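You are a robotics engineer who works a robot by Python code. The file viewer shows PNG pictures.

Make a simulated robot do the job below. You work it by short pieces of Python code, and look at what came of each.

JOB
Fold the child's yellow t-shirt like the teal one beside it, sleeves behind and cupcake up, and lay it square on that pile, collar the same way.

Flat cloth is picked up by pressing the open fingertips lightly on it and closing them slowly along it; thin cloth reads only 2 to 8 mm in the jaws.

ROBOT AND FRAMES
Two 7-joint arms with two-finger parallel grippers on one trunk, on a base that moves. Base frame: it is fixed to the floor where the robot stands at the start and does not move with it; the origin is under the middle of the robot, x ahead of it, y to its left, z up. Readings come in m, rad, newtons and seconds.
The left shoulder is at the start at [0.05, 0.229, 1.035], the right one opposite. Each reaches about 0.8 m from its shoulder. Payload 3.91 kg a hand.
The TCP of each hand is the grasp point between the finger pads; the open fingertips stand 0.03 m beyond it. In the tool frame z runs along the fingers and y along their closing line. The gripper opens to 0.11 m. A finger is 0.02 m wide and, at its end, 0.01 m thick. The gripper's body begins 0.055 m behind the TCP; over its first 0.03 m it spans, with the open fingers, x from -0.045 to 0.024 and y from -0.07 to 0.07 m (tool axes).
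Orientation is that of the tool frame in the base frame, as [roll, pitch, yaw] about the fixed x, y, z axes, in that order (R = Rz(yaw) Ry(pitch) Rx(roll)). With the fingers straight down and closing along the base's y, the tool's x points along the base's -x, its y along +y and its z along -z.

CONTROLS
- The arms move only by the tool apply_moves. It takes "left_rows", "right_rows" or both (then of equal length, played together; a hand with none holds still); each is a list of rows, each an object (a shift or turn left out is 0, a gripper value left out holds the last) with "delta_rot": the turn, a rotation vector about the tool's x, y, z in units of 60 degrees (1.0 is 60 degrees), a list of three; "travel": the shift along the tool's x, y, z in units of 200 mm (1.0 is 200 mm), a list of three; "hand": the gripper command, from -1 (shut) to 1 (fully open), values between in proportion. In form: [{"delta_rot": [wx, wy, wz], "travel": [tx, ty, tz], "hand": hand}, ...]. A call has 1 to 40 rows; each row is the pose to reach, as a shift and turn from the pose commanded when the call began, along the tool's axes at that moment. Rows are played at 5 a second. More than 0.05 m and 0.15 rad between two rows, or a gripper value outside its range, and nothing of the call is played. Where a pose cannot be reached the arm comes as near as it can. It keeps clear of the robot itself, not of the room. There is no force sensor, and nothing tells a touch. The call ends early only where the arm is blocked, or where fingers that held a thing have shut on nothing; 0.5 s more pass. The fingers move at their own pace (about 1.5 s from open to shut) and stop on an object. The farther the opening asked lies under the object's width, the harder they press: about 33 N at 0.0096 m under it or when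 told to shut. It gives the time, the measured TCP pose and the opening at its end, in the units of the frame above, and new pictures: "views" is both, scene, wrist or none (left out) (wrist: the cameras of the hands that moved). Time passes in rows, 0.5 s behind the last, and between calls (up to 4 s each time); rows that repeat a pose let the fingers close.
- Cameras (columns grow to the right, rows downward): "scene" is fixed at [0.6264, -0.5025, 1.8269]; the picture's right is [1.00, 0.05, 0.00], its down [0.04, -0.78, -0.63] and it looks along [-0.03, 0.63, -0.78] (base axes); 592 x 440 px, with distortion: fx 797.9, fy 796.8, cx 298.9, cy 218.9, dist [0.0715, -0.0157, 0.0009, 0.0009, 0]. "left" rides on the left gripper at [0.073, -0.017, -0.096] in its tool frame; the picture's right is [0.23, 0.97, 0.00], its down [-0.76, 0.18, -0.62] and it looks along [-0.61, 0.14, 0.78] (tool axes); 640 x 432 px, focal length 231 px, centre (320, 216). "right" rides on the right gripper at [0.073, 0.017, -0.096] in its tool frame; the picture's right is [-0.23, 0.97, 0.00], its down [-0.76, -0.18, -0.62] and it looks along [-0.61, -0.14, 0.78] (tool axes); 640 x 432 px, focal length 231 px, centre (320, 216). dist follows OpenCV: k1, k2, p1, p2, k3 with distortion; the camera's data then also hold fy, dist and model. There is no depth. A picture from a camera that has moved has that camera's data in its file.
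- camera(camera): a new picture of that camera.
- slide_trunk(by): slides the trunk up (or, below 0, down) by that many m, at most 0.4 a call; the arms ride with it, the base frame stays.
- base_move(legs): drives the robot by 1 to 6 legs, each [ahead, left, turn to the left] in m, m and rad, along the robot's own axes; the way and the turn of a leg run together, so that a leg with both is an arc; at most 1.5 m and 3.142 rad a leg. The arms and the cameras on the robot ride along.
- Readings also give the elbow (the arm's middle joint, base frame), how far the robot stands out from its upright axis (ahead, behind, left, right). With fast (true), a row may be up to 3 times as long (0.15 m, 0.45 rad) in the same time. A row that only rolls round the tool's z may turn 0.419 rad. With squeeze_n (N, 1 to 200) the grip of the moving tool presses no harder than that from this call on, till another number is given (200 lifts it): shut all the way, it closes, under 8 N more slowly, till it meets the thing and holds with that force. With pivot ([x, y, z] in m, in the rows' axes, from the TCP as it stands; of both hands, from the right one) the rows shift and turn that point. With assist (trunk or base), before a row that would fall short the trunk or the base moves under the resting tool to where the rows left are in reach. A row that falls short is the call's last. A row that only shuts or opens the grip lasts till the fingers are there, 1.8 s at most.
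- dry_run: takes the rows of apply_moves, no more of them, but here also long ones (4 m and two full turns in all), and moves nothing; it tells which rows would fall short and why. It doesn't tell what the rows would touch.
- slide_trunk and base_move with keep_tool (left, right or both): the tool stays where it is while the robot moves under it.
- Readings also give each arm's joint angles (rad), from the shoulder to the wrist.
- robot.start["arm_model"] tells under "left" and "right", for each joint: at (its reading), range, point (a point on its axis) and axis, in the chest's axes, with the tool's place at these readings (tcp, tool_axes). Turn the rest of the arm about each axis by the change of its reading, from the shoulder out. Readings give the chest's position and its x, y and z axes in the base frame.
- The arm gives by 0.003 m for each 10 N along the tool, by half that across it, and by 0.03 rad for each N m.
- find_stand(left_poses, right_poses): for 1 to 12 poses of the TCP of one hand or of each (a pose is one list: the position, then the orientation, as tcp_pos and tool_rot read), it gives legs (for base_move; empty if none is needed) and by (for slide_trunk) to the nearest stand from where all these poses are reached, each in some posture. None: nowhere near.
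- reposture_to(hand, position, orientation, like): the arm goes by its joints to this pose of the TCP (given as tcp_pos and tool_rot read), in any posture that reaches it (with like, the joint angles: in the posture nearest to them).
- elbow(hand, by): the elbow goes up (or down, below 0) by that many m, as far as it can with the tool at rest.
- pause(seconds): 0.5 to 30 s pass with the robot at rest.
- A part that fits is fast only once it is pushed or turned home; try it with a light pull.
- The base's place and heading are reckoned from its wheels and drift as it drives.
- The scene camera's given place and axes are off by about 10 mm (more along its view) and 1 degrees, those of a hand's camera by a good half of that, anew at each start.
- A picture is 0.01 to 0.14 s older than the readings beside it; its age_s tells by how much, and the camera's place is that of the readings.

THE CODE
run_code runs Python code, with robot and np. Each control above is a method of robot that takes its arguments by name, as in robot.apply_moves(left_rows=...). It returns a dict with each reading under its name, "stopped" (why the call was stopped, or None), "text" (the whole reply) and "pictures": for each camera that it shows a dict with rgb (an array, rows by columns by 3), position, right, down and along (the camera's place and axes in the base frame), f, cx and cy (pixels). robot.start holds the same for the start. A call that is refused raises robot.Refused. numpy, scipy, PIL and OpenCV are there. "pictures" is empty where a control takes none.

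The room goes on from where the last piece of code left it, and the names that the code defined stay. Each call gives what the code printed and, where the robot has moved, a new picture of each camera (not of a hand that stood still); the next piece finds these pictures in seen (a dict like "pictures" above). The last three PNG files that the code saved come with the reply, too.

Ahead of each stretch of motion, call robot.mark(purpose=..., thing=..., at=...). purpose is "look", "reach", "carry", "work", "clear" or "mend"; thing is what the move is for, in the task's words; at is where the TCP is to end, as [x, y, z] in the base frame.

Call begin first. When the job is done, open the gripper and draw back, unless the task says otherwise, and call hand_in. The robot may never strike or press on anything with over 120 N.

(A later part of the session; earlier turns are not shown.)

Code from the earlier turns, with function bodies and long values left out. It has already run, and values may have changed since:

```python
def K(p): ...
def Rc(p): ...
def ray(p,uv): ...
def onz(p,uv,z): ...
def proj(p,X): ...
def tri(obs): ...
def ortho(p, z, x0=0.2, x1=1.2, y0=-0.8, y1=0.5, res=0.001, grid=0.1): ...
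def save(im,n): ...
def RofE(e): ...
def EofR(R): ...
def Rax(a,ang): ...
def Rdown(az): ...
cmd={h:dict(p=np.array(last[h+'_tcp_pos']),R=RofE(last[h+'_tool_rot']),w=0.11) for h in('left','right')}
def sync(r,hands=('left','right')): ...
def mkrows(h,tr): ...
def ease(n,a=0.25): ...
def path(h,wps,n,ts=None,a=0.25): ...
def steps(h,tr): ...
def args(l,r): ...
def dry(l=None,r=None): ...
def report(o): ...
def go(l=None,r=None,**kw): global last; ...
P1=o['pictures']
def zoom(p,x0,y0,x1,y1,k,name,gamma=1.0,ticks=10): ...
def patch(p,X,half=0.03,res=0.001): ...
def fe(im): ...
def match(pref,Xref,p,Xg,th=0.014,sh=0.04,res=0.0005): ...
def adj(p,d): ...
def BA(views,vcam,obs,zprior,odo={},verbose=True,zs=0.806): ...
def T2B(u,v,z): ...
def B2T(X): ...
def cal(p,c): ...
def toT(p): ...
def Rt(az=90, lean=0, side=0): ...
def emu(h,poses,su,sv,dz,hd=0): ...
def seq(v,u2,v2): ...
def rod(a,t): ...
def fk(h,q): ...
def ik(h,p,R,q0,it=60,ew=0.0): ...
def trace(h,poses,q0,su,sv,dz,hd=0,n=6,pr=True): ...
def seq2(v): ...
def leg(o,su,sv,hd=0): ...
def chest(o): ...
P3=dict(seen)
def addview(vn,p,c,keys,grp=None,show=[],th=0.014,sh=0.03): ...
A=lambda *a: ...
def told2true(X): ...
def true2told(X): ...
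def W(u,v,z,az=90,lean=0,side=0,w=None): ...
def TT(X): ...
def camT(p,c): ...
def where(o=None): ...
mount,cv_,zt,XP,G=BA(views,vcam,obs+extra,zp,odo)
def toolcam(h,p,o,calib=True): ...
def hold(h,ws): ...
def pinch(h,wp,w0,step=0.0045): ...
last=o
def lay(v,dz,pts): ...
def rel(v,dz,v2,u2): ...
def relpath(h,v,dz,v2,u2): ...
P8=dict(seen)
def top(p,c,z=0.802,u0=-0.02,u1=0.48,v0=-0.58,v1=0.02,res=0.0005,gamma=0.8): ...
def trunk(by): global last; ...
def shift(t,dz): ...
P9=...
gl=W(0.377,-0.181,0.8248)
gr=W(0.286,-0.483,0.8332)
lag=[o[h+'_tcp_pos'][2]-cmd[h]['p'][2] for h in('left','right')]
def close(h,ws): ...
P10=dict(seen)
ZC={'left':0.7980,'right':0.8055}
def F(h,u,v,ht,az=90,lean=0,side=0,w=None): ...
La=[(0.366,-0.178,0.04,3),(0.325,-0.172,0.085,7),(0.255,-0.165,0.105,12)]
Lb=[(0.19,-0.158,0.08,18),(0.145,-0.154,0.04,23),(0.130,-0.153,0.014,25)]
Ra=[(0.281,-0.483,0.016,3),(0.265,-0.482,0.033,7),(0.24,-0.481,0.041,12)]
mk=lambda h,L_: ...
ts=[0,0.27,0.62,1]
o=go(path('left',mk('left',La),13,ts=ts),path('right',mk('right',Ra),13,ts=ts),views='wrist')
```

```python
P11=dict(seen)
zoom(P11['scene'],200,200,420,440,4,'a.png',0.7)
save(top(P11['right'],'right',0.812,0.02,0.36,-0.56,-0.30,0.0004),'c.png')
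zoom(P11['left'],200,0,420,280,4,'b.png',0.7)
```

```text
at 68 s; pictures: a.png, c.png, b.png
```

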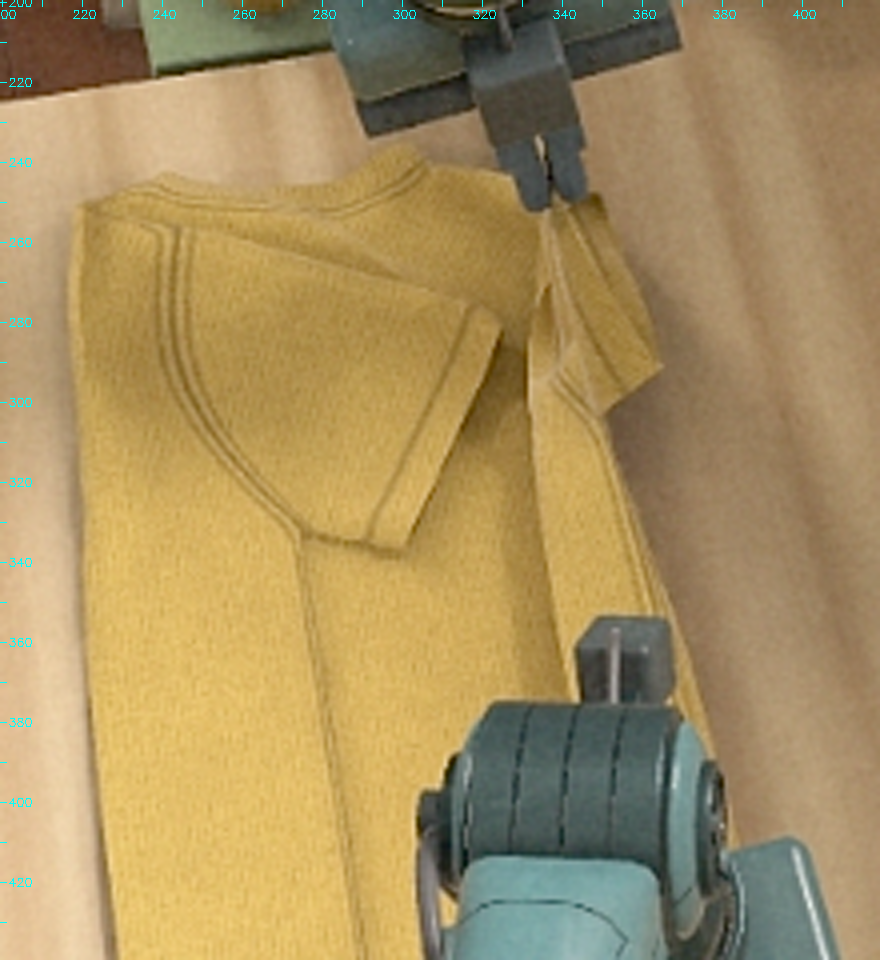

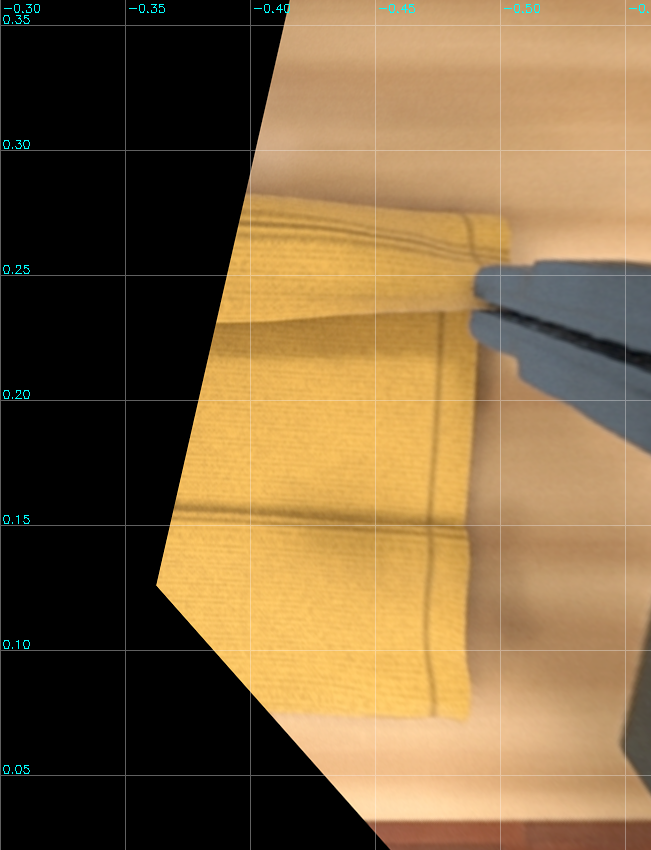

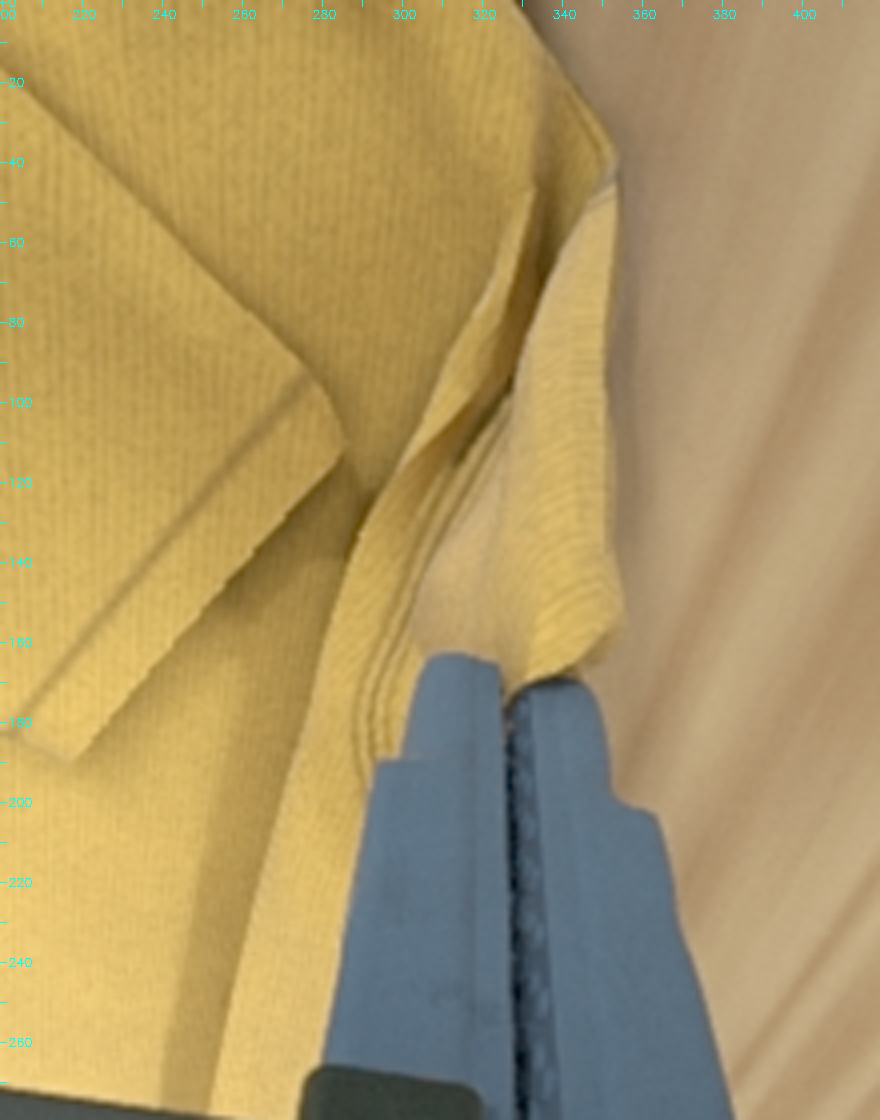

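```python
Lb=[(0.19,-0.157,0.087,18),(0.148,-0.152,0.05,23),(0.128,-0.150,0.024,25)]
Rb=[(0.205,-0.481,0.04,18),(0.178,-0.481,0.028,23),(0.166,-0.481,0.016,25)]
ts=[0,0.42,0.78,1]
o=go(path('left',mk('left',Lb),13,ts=ts),path('right',mk('right',Rb),13,ts=ts),views='wrist');where()
```

```text
stopped None clock 71.1 chest [0.2284, -0.0416, 1.1648]
left [0.5167 0.1839 0.8487] err mm [ 0.8606  0.1446 -0.4892] rot [ 0.0027 -0.0027 -0.0022] w 0.0021 q [1.485, 0.738, -2.122, 2.388, 0.614, -1.33, 0.316] elbow [0.4051, 0.4408, 1.134]
right [ 0.6326 -0.1286  0.8483] err mm [ 0.1015 -0.2726 -0.3892] rot [-0.0016 -0.0017 -0.0022] w 0.0022 q [1.497, 0.878, -2.087, 2.306, -2.482, 1.213, 0.133] elbow [0.5919, -0.4208, 1.14]
left table [ 0.1162 -0.1501  0.8487] cmd [ 0.1153 -0.15    0.8492]
right table [ 0.1534 -0.4813  0.8483] cmd [ 0.1533 -0.481   0.8487]
at 71 s; pictures: scene, right, left
```

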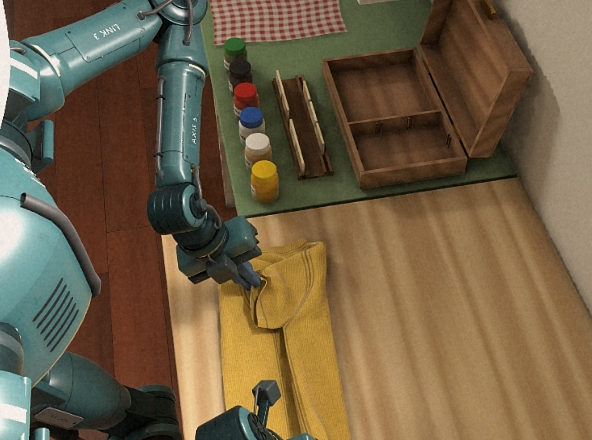

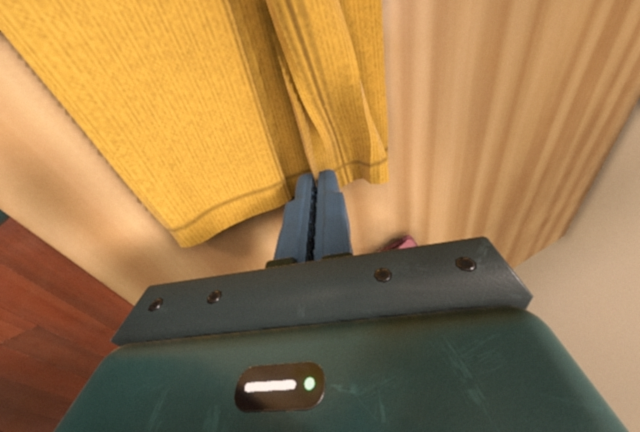

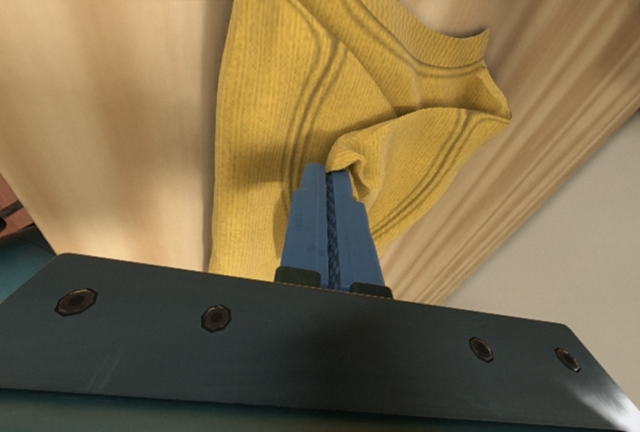

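```python
P12=dict(seen)
save(top(P12['scene'],'scene',0.804,-0.02,0.36),'a.png')
save(top(P12['right'],'right',0.810,0.02,0.36,-0.56,-0.30,0.0004),'c.png')
save(top(P12['left'],'left',0.804,-0.02,0.36),'b.png')
```

```text
at 71 s; pictures: a.png, c.png, b.png
```

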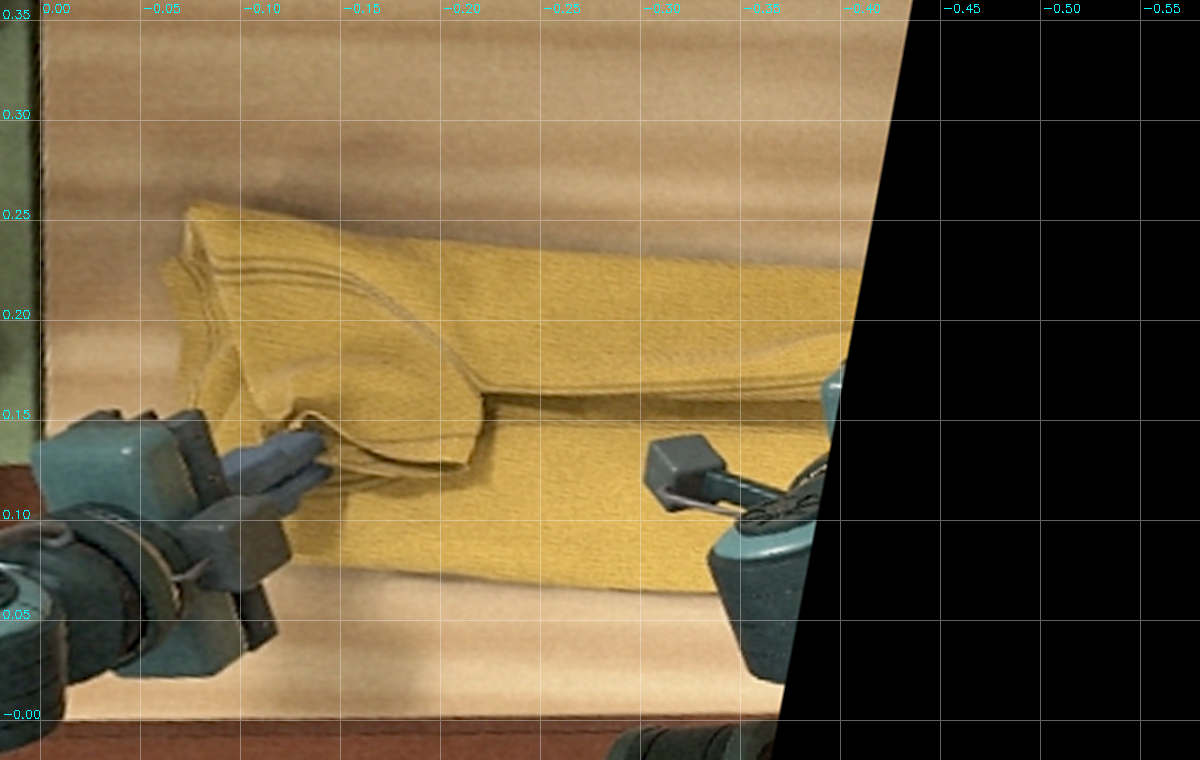

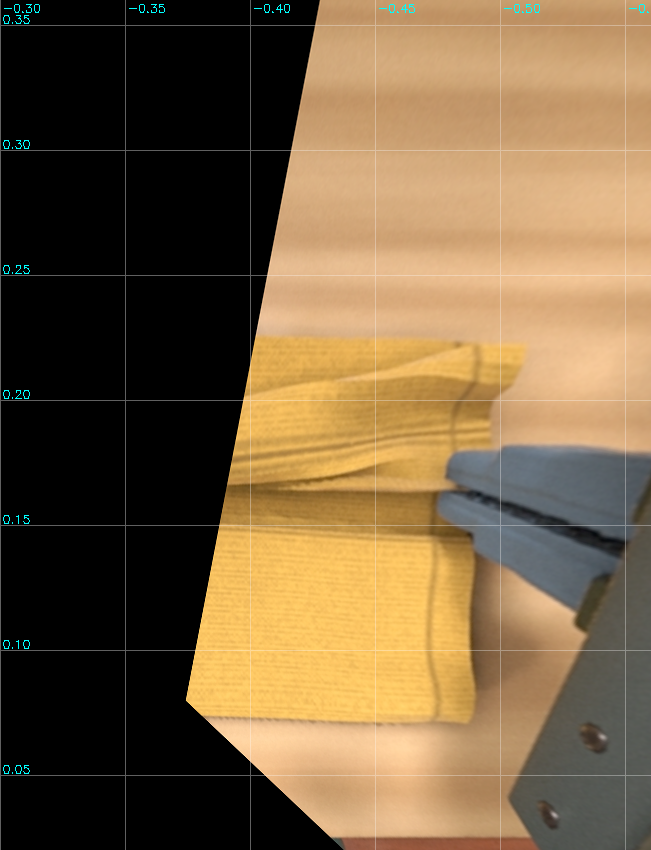

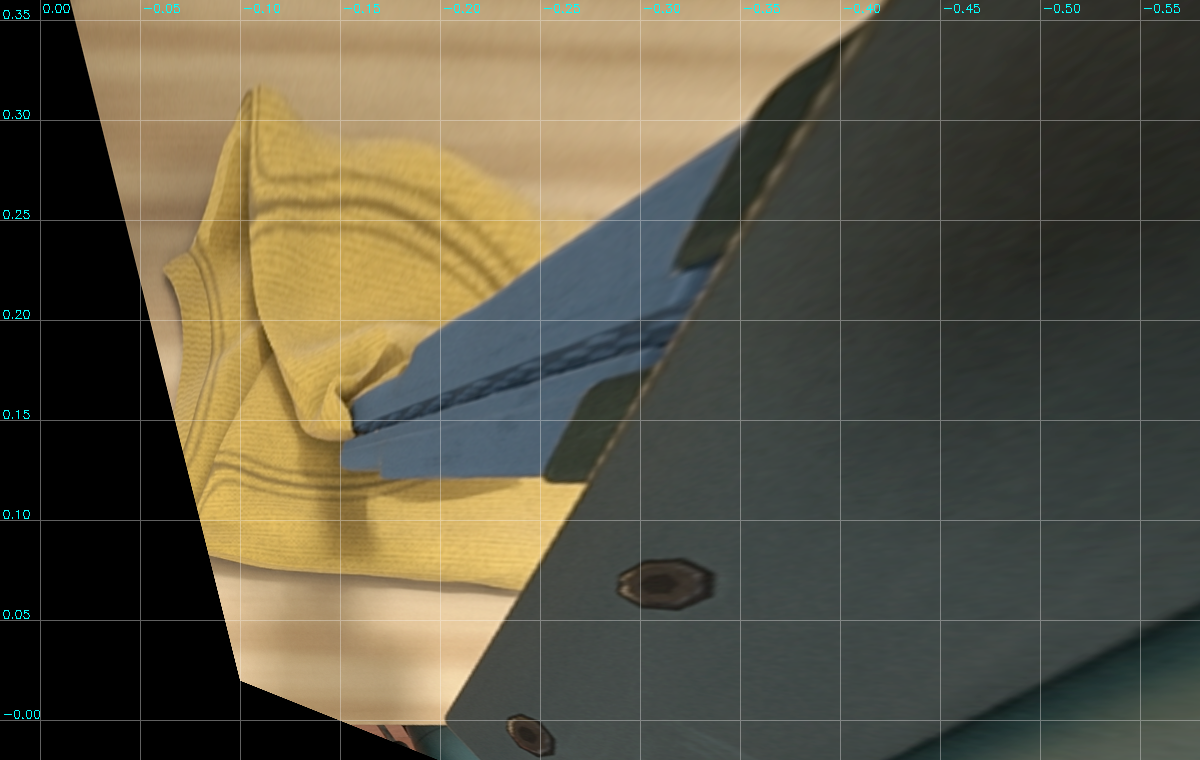

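```python
Lc=[(0.138,-0.155,0.018,25)];Rc_=[(0.186,-0.481,0.014,25)]
o=go(path('left',mk('left',Lc),5,a=0.4),path('right',mk('right',Rc_),5,a=0.4),views='both');where()
P13=o['pictures']
save(top(P13['scene'],'scene',0.804,-0.02,0.36),'a.png')
save(top(P13['right'],'right',0.810,0.02,0.36,-0.56,-0.30,0.0004),'c.png')
```

```text
stopped None clock 72.5 chest [0.2284, -0.0415, 1.1653]
left [0.5275 0.1813 0.8433] err mm [ 0.7503 -0.013   0.1108] rot [ 0.0027 -0.0027 -0.0022] w 0.0021 q [1.475, 0.716, -2.114, 2.342, 0.621, -1.311, 0.305] elbow [0.41, 0.4372, 1.131]
right [ 0.6522 -0.1234  0.8464] err mm [ 0.2911  0.1069 -0.2892] rot [ 0.0003 -0.0012 -0.0022] w 0.0022 q [1.517, 0.855, -2.087, 2.236, -2.443, 1.166, 0.098] elbow [0.5961, -0.4151, 1.1442]
left table [ 0.126  -0.1552  0.8433] cmd [ 0.1253 -0.155   0.8432]
right table [ 0.1736 -0.481   0.8464] cmd [ 0.1733 -0.481   0.8467]
at 72 s; pictures: scene, right, left, a.png, c.png
```

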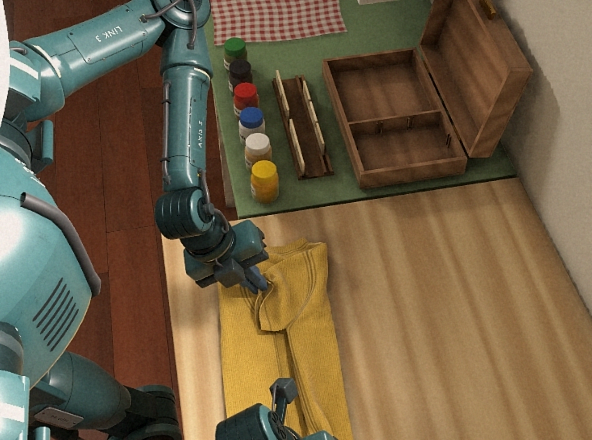

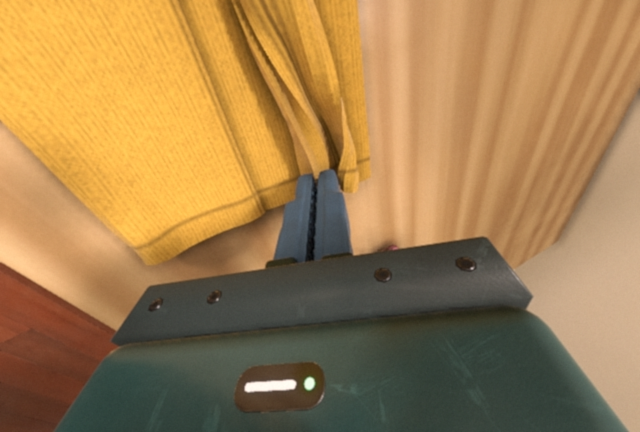

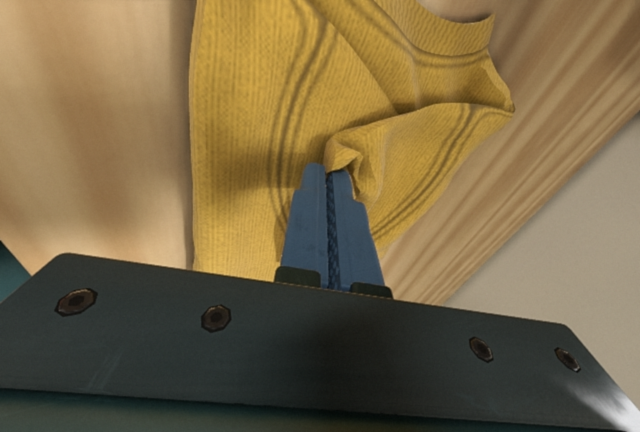

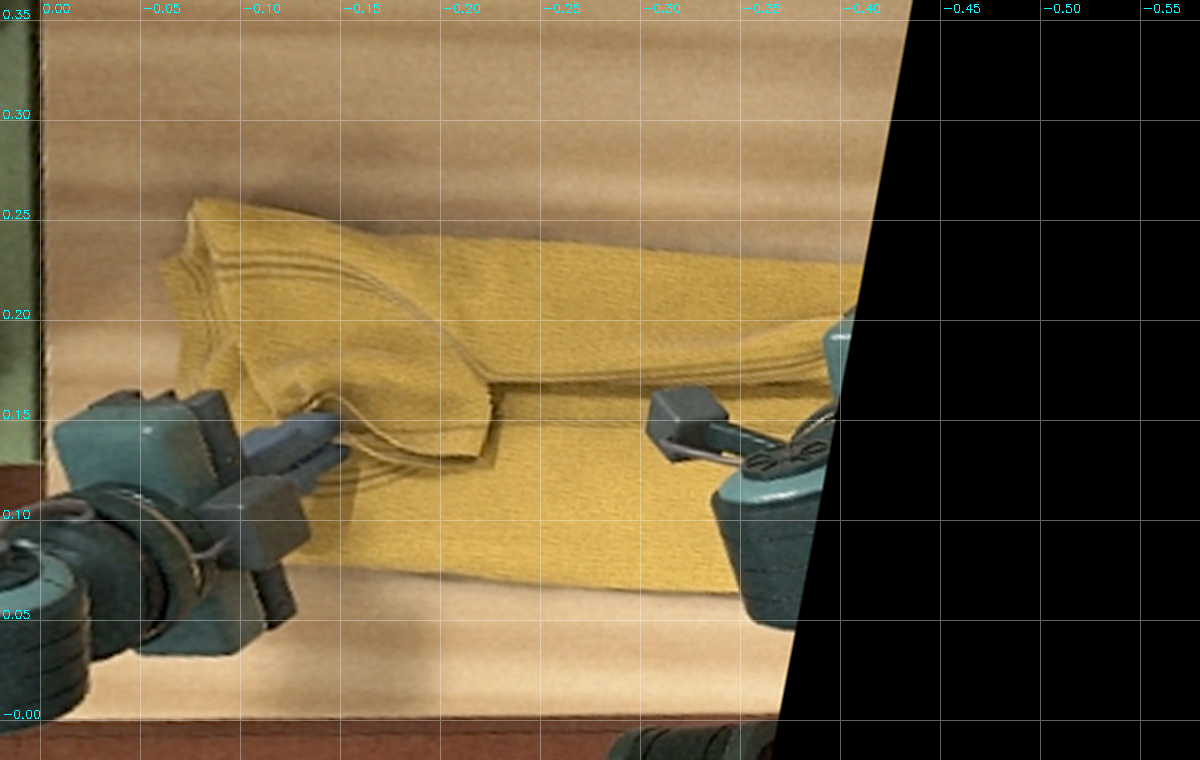

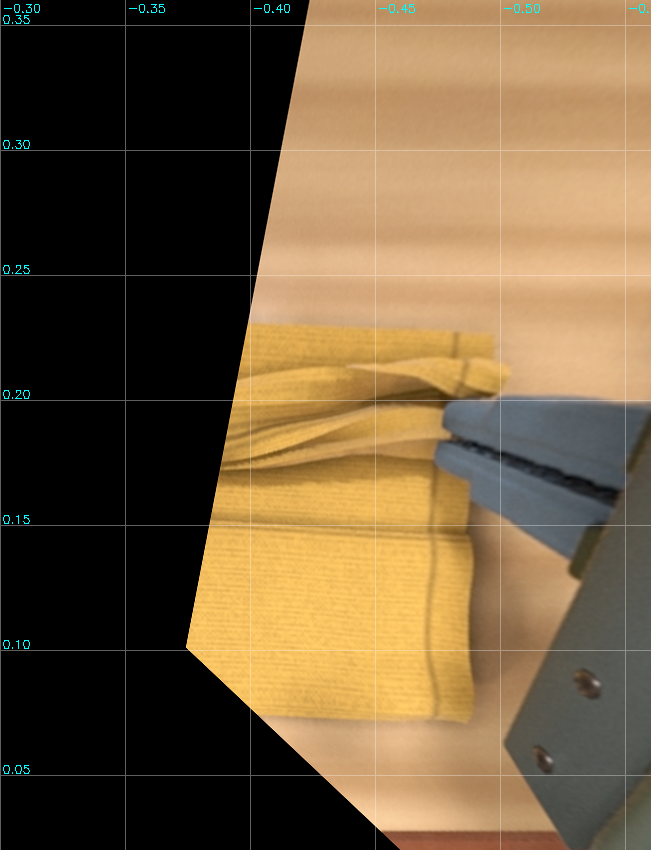

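```python
R3c=camT(P3['right'],'right');R8c=camT(P8['right'],'right');R1c=toT(cv_['R1']);R0c=toT(cv_['R0']);R9c=camT(P9['right'],'right')
print('shelf corner',*tri([(R1c,(197,202.5)),(R3c,(122,182.5)),(R8c,(105,181.5))]))
print('leg foot',*tri([(R1c,(222,231)),(R3c,(150,217)),(R8c,(136,217.5))]))
print('wall/floor',onz(R0c,(57,115),0),onz(R0c,(170,210),0),onz(R0c,(0,62),0))
zoom(P8['right'],0,150,260,432,4,'a.png',0.8);zoom(P1['right'],0,150,260,432,4,'b.png',0.8)
def PT(u,v,ht,az,lean=0,side=0,z0=0.80):
    R=Rt(az,lean,side);return (np.array([u,v,z0+ht])-0.03*R[:,2],R)
s3L=[PT(0.2,-0.25,0.10,60,0),PT(0.21,-0.468,0.06,0,-12),PT(0.21,-0.468,0,0,-12),PT(0.22,-0.28,0.16,0,-12,-10),PT(0.235,-0.09,0.02,0,-12,-20),PT(0.235,-0.08,0.08,0,-12,-10),PT(0.22,-0.26,0.0,0,-12),PT(0.22,-0.26,0.27,0,-12)]
s3R=[PT(0.1,-0.5,0.08,130,12),PT(0.075,-0.468,0.06,180,12),PT(0.075,-0.468,0,180,12),PT(0.085,-0.28,0.16,180,12,-10),PT(0.10,-0.09,0.02,180,12,-20),PT(0.10,-0.08,0.08,180,12,-10),PT(0.085,-0.26,0.0,180,12),PT(0.085,-0.26,0.27,180,12)]
su,sv=TT(last['chest position'])[:2];print(su,sv)
qL3=trace('left',s3L,last['left_joint angles'],su,sv,0.13);qR3=trace('right',s3R,last['right_joint angles'],su,sv,0.13)
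```

```text
shelf corner [-1.0514 -0.7467  0.0156] [np.float64(0.003974917150942814), np.float64(0.003983017081770039), np.float64(0.0034719426678780133)]
leg foot [-1.1159 -1.0298 -0.0249] [np.float64(0.00029203343420904494), np.float64(0.003805461496593856), np.float64(0.0037202791062114484)]
wall/floor [-0.44   -1.6625  0.    ] [ 0.2276 -1.6426  0.    ] [-0.6776 -1.6463  0.    ]
-0.217936172463902 -0.2993343482043461
l [ 0.2  -0.25  0.93] e0.000 [ 1.72  0.39 -1.89  1.79  1.65 -1.29 -0.72] min margin 0.68 j3 elbow [0.12 0.03 1.2 ]
l [ 0.22 -0.47  0.89] e0.003 [ 1.37 -0.4  -1.59  0.69  1.59 -1.56 -2.05] min margin 0.00 j2 elbow [ 0.1  -0.21  1.11]
l [ 0.22 -0.47  0.83] e0.041 [ 1.23 -0.4  -1.57  0.53  1.46 -1.5  -2.14] min margin 0.00 j2 elbow [ 0.09 -0.21  1.07]
l [ 0.23 -0.27  0.99] e0.000 [ 1.42  0.36 -1.34  1.54  1.68 -1.66 -1.98] min margin 0.34 j6 elbow [0.13 0.02 1.12]
l [ 0.24 -0.08  0.85] e0.000 [ 1.1   0.84 -1.33  1.5   1.68 -1.41 -2.59] min margin 0.41 j7 elbow [0.03 0.15 1.07]
l [ 0.24 -0.07  0.91] e0.000 [ 1.25  0.83 -1.35  1.59  1.63 -1.6  -2.42] min margin 0.41 j6 elbow [0.05 0.15 1.1 ]
l [ 0.23 -0.26  0.83] e0.000 [ 1.2   0.28 -1.51  1.38  1.42 -1.55 -2.05] min margin 0.45 j6 elbow [ 0.12 -0.    1.06]
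l [ 0.23 -0.26  1.1 ] e0.000 [ 1.96  0.29 -1.75  1.42  2.14 -1.66 -2.03] min margin 0.34 j6 elbow [ 0.11 -0.    1.28]
r [ 0.09 -0.5   0.91] e0.000 [ 1.85  0.98 -2.2   2.49 -2.02  1.2  -0.69] min margin 0.03 j4 elbow [ 0.01 -0.78  1.2 ]
r [ 0.07 -0.47  0.89] e0.003 [ 1.77  0.81 -2.22  2.51 -2.13  1.22 -1.32] min margin 0.00 j4 elbow [ 0.06 -0.74  1.2 ]
r [ 0.07 -0.47  0.83] e0.000 [ 1.53  0.79 -2.22  2.41 -2.35  1.21 -1.31] min margin 0.10 j4 elbow [ 0.06 -0.74  1.14]
r [ 0.08 -0.27  0.99] e0.000 [ 1.77  0.04 -1.68  2.04 -1.57  1.63 -1.18] min margin 0.38 j6 elbow [ 0.14 -0.52  1.22]
r [ 0.09 -0.08  0.85] e0.157 [ 1.16 -0.4  -1.74  0.95 -2.07  1.81 -1.54] min margin 0.00 j2 elbow [ 0.09 -0.39  1.05]
r [ 0.09 -0.07  0.91] e0.099 [ 1.37 -0.4  -1.66  1.16 -1.92  1.72 -1.44] min margin 0.00 j2 elbow [ 0.1  -0.39  1.11]
r [ 0.08 -0.26  0.83] e0.000 [ 1.2   0.13 -1.78  1.97 -2.21  1.56 -1.23] min margin 0.45 j6 elbow [ 0.12 -0.55  1.05]
r [ 0.08 -0.26  1.1 ] e0.000 [ 1.91  0.13 -1.42  2.01 -1.38  1.66 -1.24] min margin 0.35 j6 elbow [ 0.12 -0.55  1.27]
at 72 s; pictures: a.png, b.png
```

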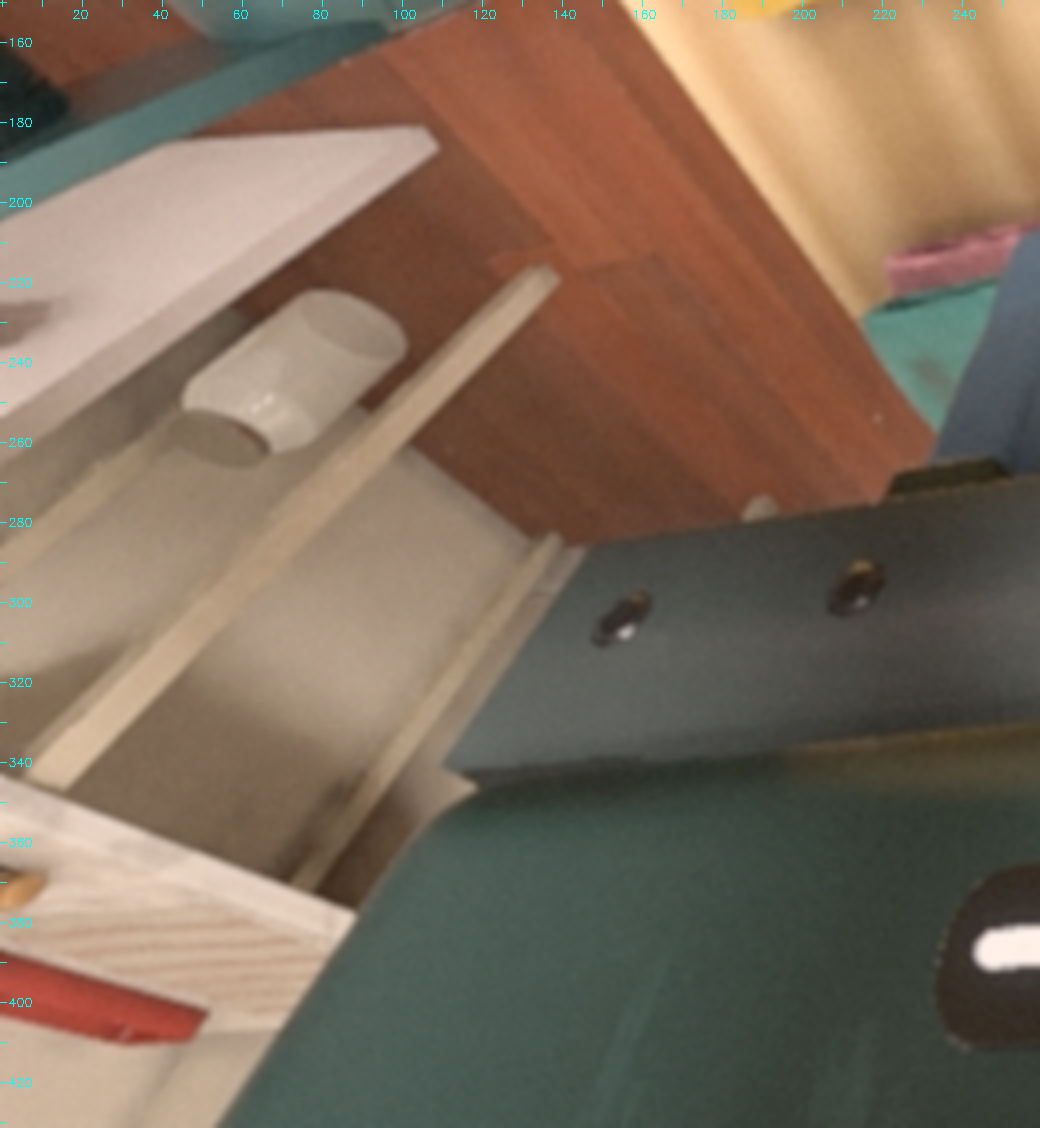

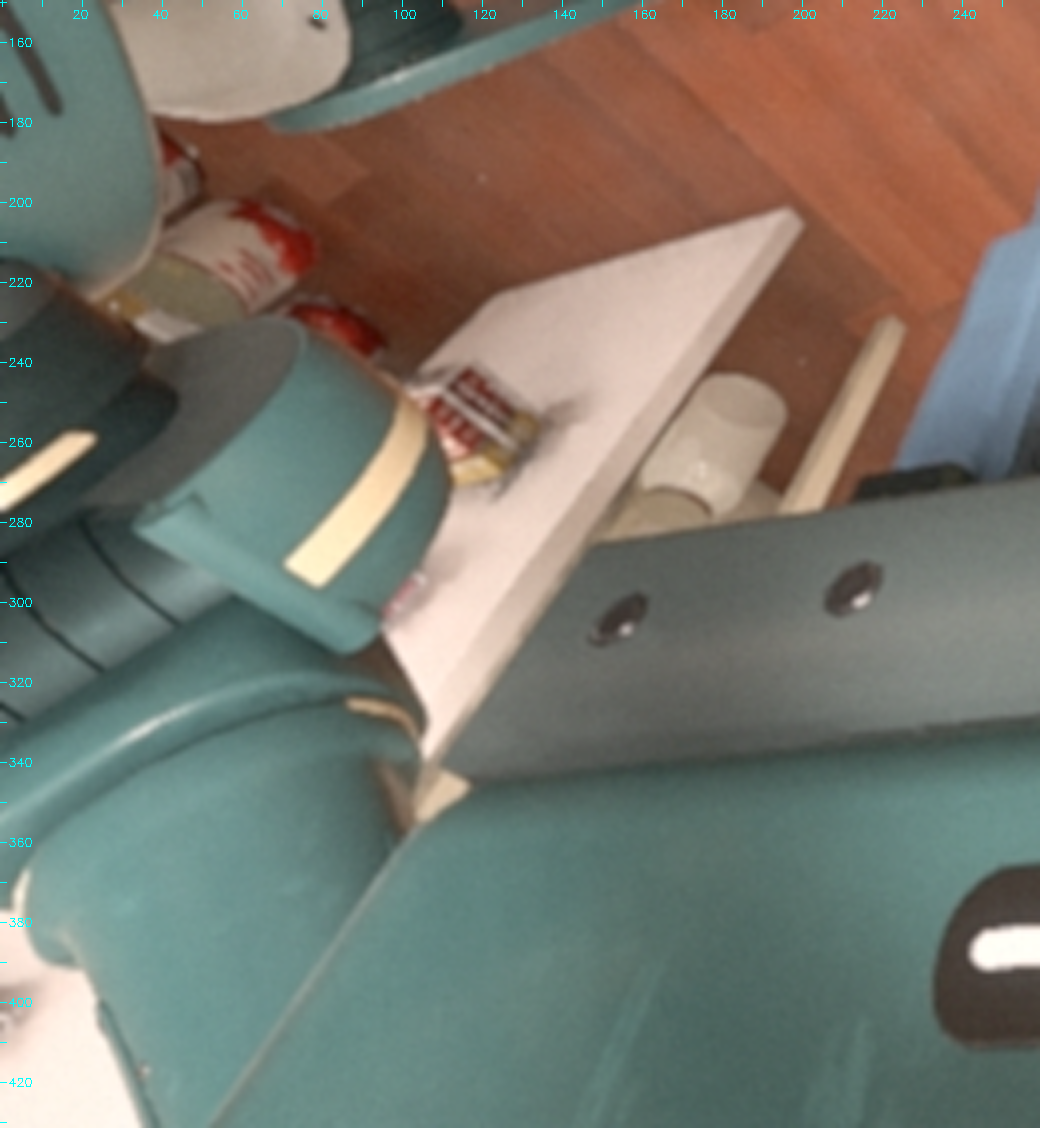

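```python
def plan(su,vA,vB,vC,dz):
    print('--- A');qa=trace('left',[PT(0.2,-0.3,0.10,60,0),PT(0.21,-0.468,0.06,0,-12),PT(0.21,-0.468,0,0,-12),PT(0.215,-0.39,0.11,0,-12,-5)],last['left_joint angles'],su,vA,dz)
    qb=trace('right',[PT(0.1,-0.5,0.08,130,12),PT(0.078,-0.468,0.06,180,12),PT(0.078,-0.468,0,180,12),PT(0.083,-0.39,0.11,180,12,-5)],last['right_joint angles'],su,vA,dz)
    print('--- B');qa=trace('left',[PT(0.235,-0.09,0.02,0,-12,-15),PT(0.235,-0.08,0.08,0,-12,-10),PT(0.22,-0.27,0.0,0,-12),PT(0.22,-0.27,0.25,0,-12),PT(0.15,-0.11,0.27,90,0,-12)],qa,su,vB,dz)
    qb=trace('right',[PT(0.10,-0.09,0.02,180,12,-15),PT(0.10,-0.08,0.08,180,12,-10),PT(0.085,-0.27,0.0,180,12),PT(0.085,-0.27,0.25,180,12),PT(0.15,-0.245,0.27,270,0,12)],qb,su,vB,dz)
    print('--- C');trace('left',[PT(0.28,-0.61,0.27,90,10,-12),PT(0.15,-0.615,0.14,90,20,-12),PT(0.055,-0.62,0.045,90,30,-12),PT(0.03,-0.62,0.09,90,25,-12)],qa,su,vC,dz)
    trace('right',[PT(0.28,-0.745,0.27,270,10,12),PT(0.15,-0.75,0.14,270,20,12),PT(0.055,-0.755,0.045,270,30,12),PT(0.03,-0.755,0.09,270,25,12)],qb,su,vC,dz)
plan(-0.26,-0.39,-0.17,-0.68,0.13)
```

```text
--- A
l [ 0.2  -0.3   0.93] e0.000 [ 1.74  0.46 -1.93  1.69  1.69 -1.27 -0.91] min margin 0.63 j3 elbow [ 0.07 -0.04  1.21]
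l [ 0.22 -0.47  0.89] e0.000 [ 1.46 -0.13 -1.72  0.91  1.74 -1.5  -2.11] min margin 0.27 j2 elbow [ 0.09 -0.22  1.13]
l [ 0.22 -0.47  0.83] e0.000 [ 1.3  -0.17 -1.66  0.8   1.58 -1.47 -2.17] min margin 0.23 j2 elbow [ 0.08 -0.23  1.08]
l [ 0.22 -0.39  0.94] e0.000 [ 1.46  0.2  -1.53  1.26  1.69 -1.58 -2.09] min margin 0.43 j6 elbow [ 0.1  -0.12  1.13]
r [ 0.09 -0.5   0.91] e0.000 [ 1.76  0.6  -2.04  2.25 -1.9   1.22 -0.55] min margin 0.26 j4 elbow [ 0.05 -0.78  1.21]
r [ 0.07 -0.47  0.89] e0.000 [ 1.79  0.42 -2.12  2.25 -1.93  1.15 -1.23] min margin 0.26 j4 elbow [ 0.08 -0.73  1.22]
r [ 0.07 -0.47  0.83] e0.000 [ 1.65  0.37 -2.21  2.16 -2.11  1.1  -1.18] min margin 0.35 j4 elbow [ 0.08 -0.72  1.18]
r [ 0.08 -0.39  0.94] e0.000 [ 1.84  0.14 -1.93  2.04 -1.65  1.31 -1.25] min margin 0.47 j4 elbow [ 0.09 -0.64  1.24]
--- B
l [ 0.24 -0.08  0.85] e0.000 [ 1.27  0.43 -1.52  1.25  1.67 -1.37 -2.4 ] min margin 0.60 j7 elbow [0.07 0.17 1.08]
l [ 0.24 -0.07  0.91] e0.000 [ 1.39  0.45 -1.52  1.32  1.69 -1.51 -2.3 ] min margin 0.49 j6 elbow [0.07 0.17 1.11]
l [ 0.23 -0.27  0.83] e0.000 [ 1.28 -0.31 -1.62  0.56  1.56 -1.49 -2.27] min margin 0.09 j2 elbow [ 0.07 -0.05  1.08]
l [ 0.23 -0.27  1.08] e0.000 [ 1.87 -0.26 -1.8   0.7   2.16 -1.73 -2.19] min margin 0.14 j2 elbow [ 0.07 -0.04  1.25]
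l [ 0.15 -0.1   1.1 ] e0.000 [ 2.26  0.52 -2.02  1.85  2.22 -1.18 -0.46] min margin 0.55 j3 elbow [0.01 0.2  1.33]
r [ 0.09 -0.08  0.85] e0.000 [ 1.33 -0.17 -1.79  1.51 -1.97  1.68 -1.43] min margin 0.23 j2 elbow [ 0.08 -0.33  1.09]
r [ 0.09 -0.07  0.91] e0.000 [ 1.45 -0.13 -1.7   1.62 -1.87  1.67 -1.39] min margin 0.27 j2 elbow [ 0.09 -0.34  1.13]
r [ 0.08 -0.27  0.83] e0.000 [ 1.35  0.6  -1.91  2.18 -2.21  1.34 -1.42] min margin 0.33 j4 elbow [ 0.05 -0.56  1.1 ]
r [ 0.08 -0.27  1.08] e0.000 [ 1.84  0.64 -1.46  2.25 -1.44  1.66 -1.52] min margin 0.26 j4 elbow [ 0.04 -0.57  1.24]
r [ 0.15 -0.25  1.1 ] e0.113 [ 1.5   0.56 -1.09  1.87 -1.44  1.81 -3.  ] min margin 0.00 j7 elbow [ 0.06 -0.55  1.16]
--- C
l [ 0.27 -0.6   1.1 ] e0.000 [ 2.14  0.41 -2.05  1.46  2.11 -1.16 -0.66] min margin 0.52 j3 elbow [ 0.04 -0.34  1.31]
l [ 0.14 -0.61  0.97] e0.000 [ 2.11  0.5  -2.22  2.21  1.31 -0.83  0.25] min margin 0.30 j4 elbow [ 0.04 -0.32  1.3 ]
l [ 0.04 -0.61  0.87] e0.000 [ 1.59  0.4  -2.22  2.46  0.5  -1.35  0.82] min margin 0.05 j4 elbow [ 0.08 -0.34  1.16]
l [ 0.02 -0.61  0.92] e0.028 [ 1.71  0.44 -2.09  2.51  0.75 -1.34  0.78] min margin 0.00 j4 elbow [ 0.08 -0.34  1.2 ]
r [ 0.27 -0.75  1.1 ] e0.201 [ 1.65  0.45 -1.32  1.46 -1.57  1.6  -3.  ] min margin 0.00 j7 elbow [ 0.08 -1.03  1.19]
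r [ 0.14 -0.76  0.97] e0.000 [ 2.18  0.46 -2.3   2.22 -1.82  0.75 -2.88] min margin 0.12 j7 elbow [ 0.03 -1.03  1.32]
r [ 0.04 -0.76  0.87] e0.000 [ 1.59  0.47 -2.24  2.49 -2.68  1.34 -2.36] min margin 0.03 j4 elbow [ 0.07 -1.04  1.16]
r [ 0.02 -0.76  0.92] e0.045 [ 1.76  0.49 -2.16  2.51 -2.42  1.29 -2.36] min margin 0.00 j4 elbow [ 0.07 -1.04  1.21]
at 72 s; pictures: none, as the robot has not moved
```

```python
def relp(h,first,wps,n,ts,w1):
    w0=cmd[h]['w'];p0,R0=cmd[h]['p'],cmd[h]['R'];cmd[h]['w']=w1;cmd[h]['p'],cmd[h]['R']=first[-1][0],first[-1][1]
    t=first+path(h,wps,n,ts=ts,a=0.25);cmd[h]['w']=w0;cmd[h]['p'],cmd[h]['R']=p0,R0
    return t
fl=[F('left',0.136,-0.155,0.018,lean=25,w=0.012),F('left',0.132,-0.155,0.019,lean=25,w=0.02),F('left',0.128,-0.155,0.021,lean=25,w=0.024)]
fr=[F('right',0.183,-0.481,0.014,lean=25,w=0.012),F('right',0.178,-0.481,0.015,lean=25,w=0.02),F('right',0.173,-0.481,0.017,lean=25,w=0.024)]
ts=[0,0.1,0.3,1]
l=relp('left',fl,[F('left',0.115,-0.155,0.035,lean=22,w=0.024),F('left',0.115,-0.16,0.08,lean=12),F('left',0.23,-0.25,0.15,az=25,lean=-6,w=0.038)],16,ts,0.024)
r=relp('right',fr,[F('right',0.16,-0.481,0.031,lean=22,w=0.024),F('right',0.15,-0.481,0.075,lean=14),F('right',0.14,-0.44,0.15,az=25,lean=8,w=0.038)],16,ts,0.024)
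o=dry(l,r)
if 'every row' in o['text']:
    robot.mark(purpose="clear",thing="yellow t-shirt",at=l[-1][0].tolist())
    o=go(l,r,views='both');where();P14=o['pictures']
```

```text
left 19 (np.float64(0.0236), 0.135)
right 19 (np.float64(0.0201), 0.131)
every row is in reach
stopped None clock 76.9 chest [0.2284, -0.0415, 1.1643]
left [0.6544 0.1149 0.9774] err mm [ 0.1169 -0.1997 -0.4357] rot [ 0.0023  0.0007 -0.0011] w 0.0373 q [1.716, 0.353, -1.756, 1.574, 1.805, -1.48, -1.52] elbow [0.4861, 0.3509, 1.2041]
right [ 0.6062 -0.0926  0.9849] err mm [ 0.5643  0.1533 -0.308 ] rot [-0.0015 -0.0032  0.0031] w 0.0387 q [1.798, 0.789, -1.778, 2.281, -1.621, 1.422, 1.052] elbow [0.603, -0.396, 1.2121]
left table [ 0.2332 -0.2502  0.9774] cmd [ 0.2331 -0.25    0.9778]
right table [ 0.1364 -0.44    0.9849] cmd [ 0.1358 -0.44    0.9852]
at 77 s; pictures: scene, right, left
```

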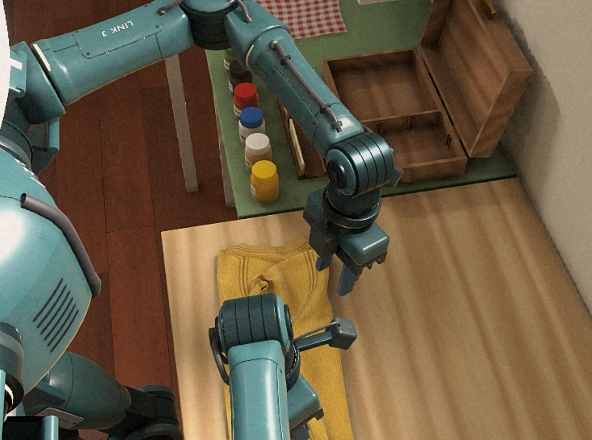

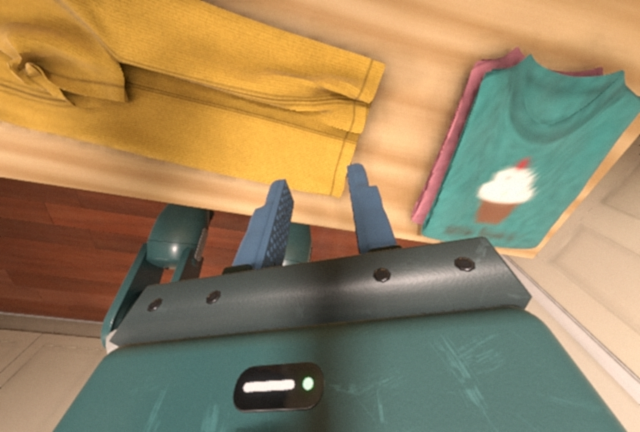

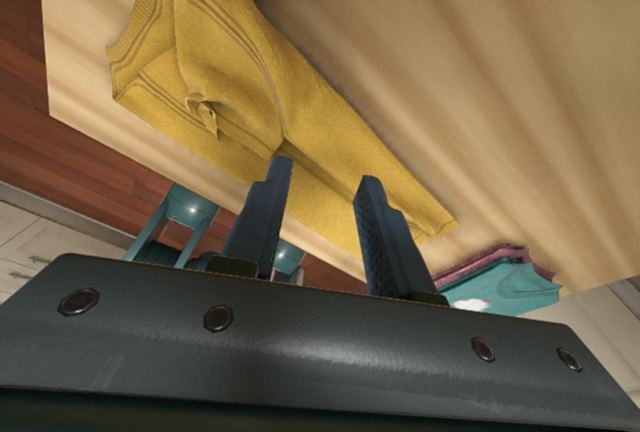

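```python
save(top(P14['right'],'right',0.810,-0.02,0.34,-0.82,-0.02,0.0006),'a.png')
save(top(P14['left'],'left',0.804,-0.02,0.34,-0.6,0.0,0.0005),'b.png')
zoom(P14['left'],90,0,330,200,5,'c.png',0.7)
```

```text
at 77 s; pictures: a.png, b.png, c.png
```

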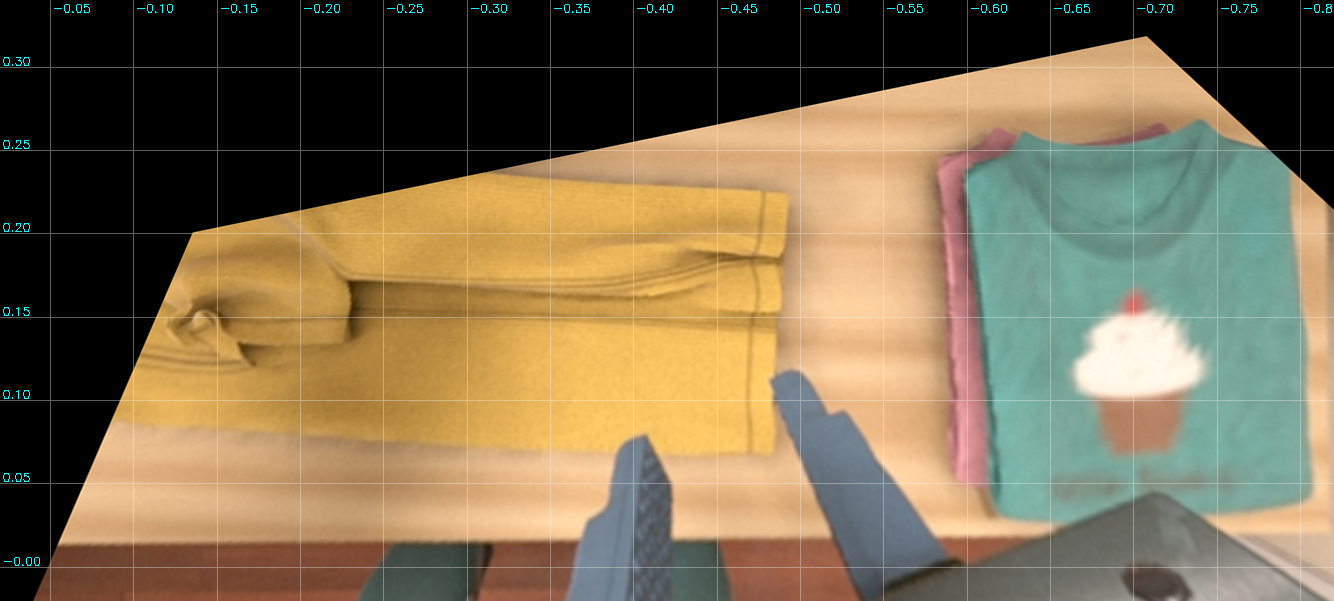

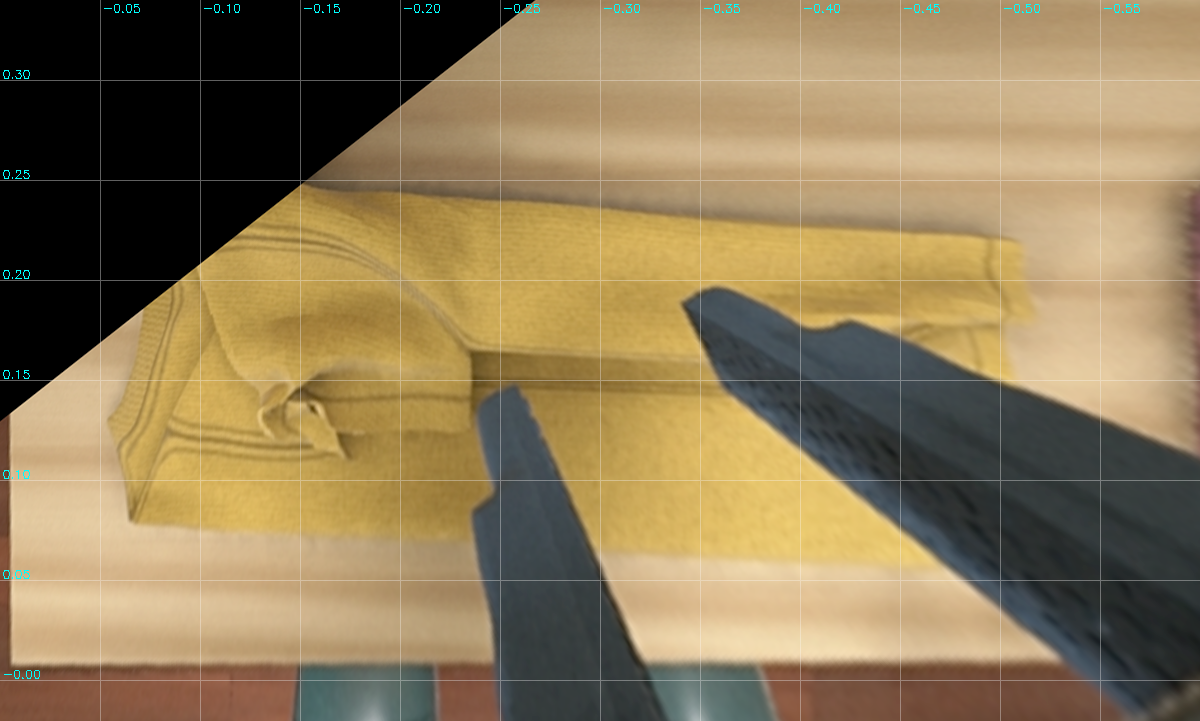

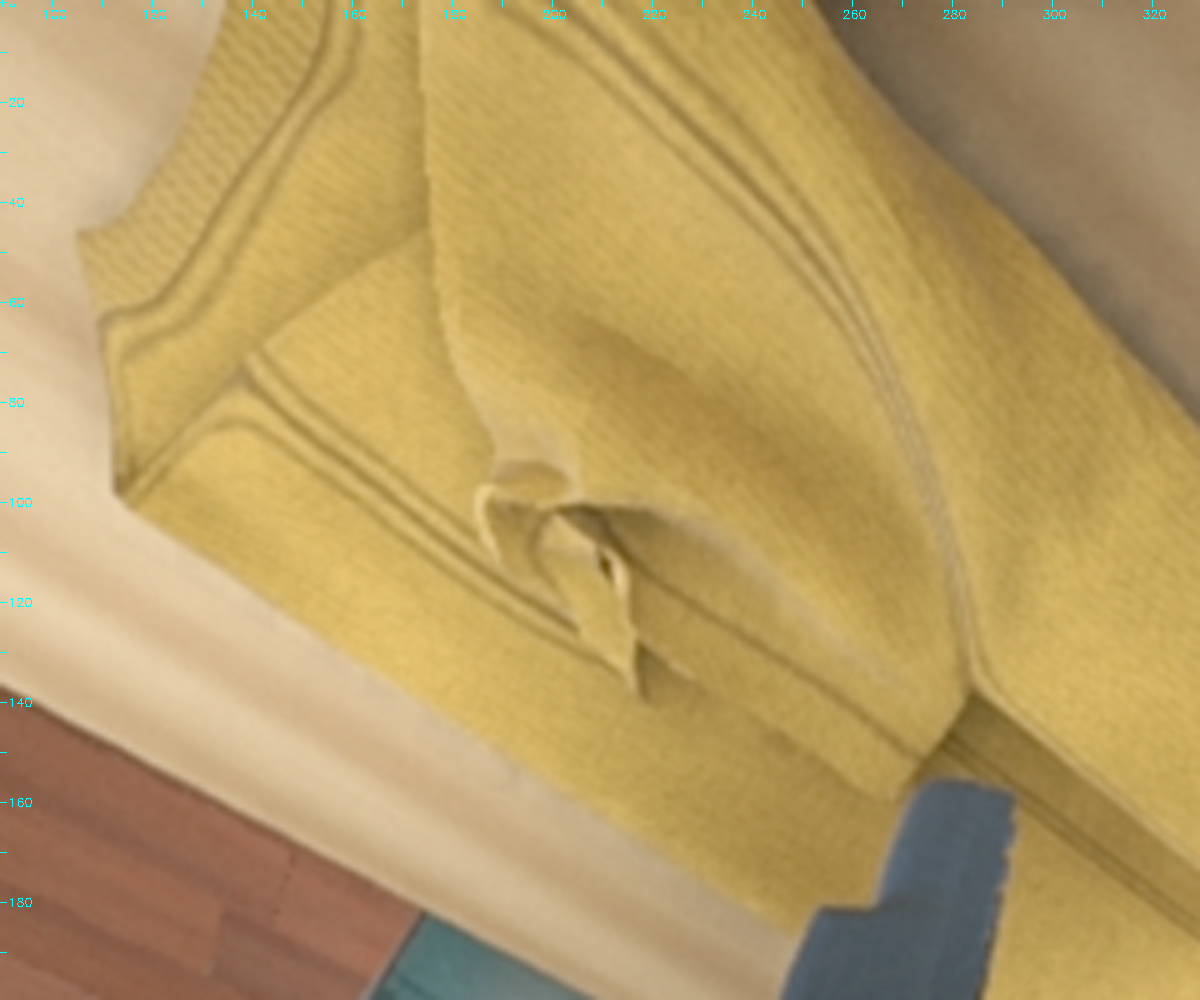

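```python
zoom(P14['right'],0,0,160,130,7,'a.png',1.0);zoom(P14['scene'],205,230,345,330,8,'b.png',0.7);zoom(P14['right'],260,40,400,210,6,'c.png',1.0)
Lc14,Rc14,Sc=camT(P14['left'],'left'),camT(P14['right'],'right'),camT(P14['scene'],'scene')
print('tip',*tri([(Lc14,(218,140)),(Rc14,(74,106))]))
print('pit',*tri([(Lc14,(284,137)),(Rc14,(121,63))]))
print('cuff corner',*tri([(Lc14,(268,159)),(Rc14,(129,101))]))
print('hem far',*tri([(Lc14,(458,222)),(Rc14,(384,64))]))
```

```text
tip [ 0.1206 -0.177   0.8172] [np.float64(0.0011175941388028797), np.float64(0.0011175941388029758)]
pit [ 0.1714 -0.2337  0.8155] [np.float64(0.0006326982727340568), np.float64(0.0006326982727340828)]
cuff corner [ 0.1364 -0.2337  0.8158] [np.float64(0.0014813667985395422), np.float64(0.0014813667985395004)]
hem far [ 0.2238 -0.4905  0.8155] [np.float64(0.0007160867503194733), np.float64(0.0007160867503194112)]
at 77 s; pictures: a.png, b.png, c.png
```

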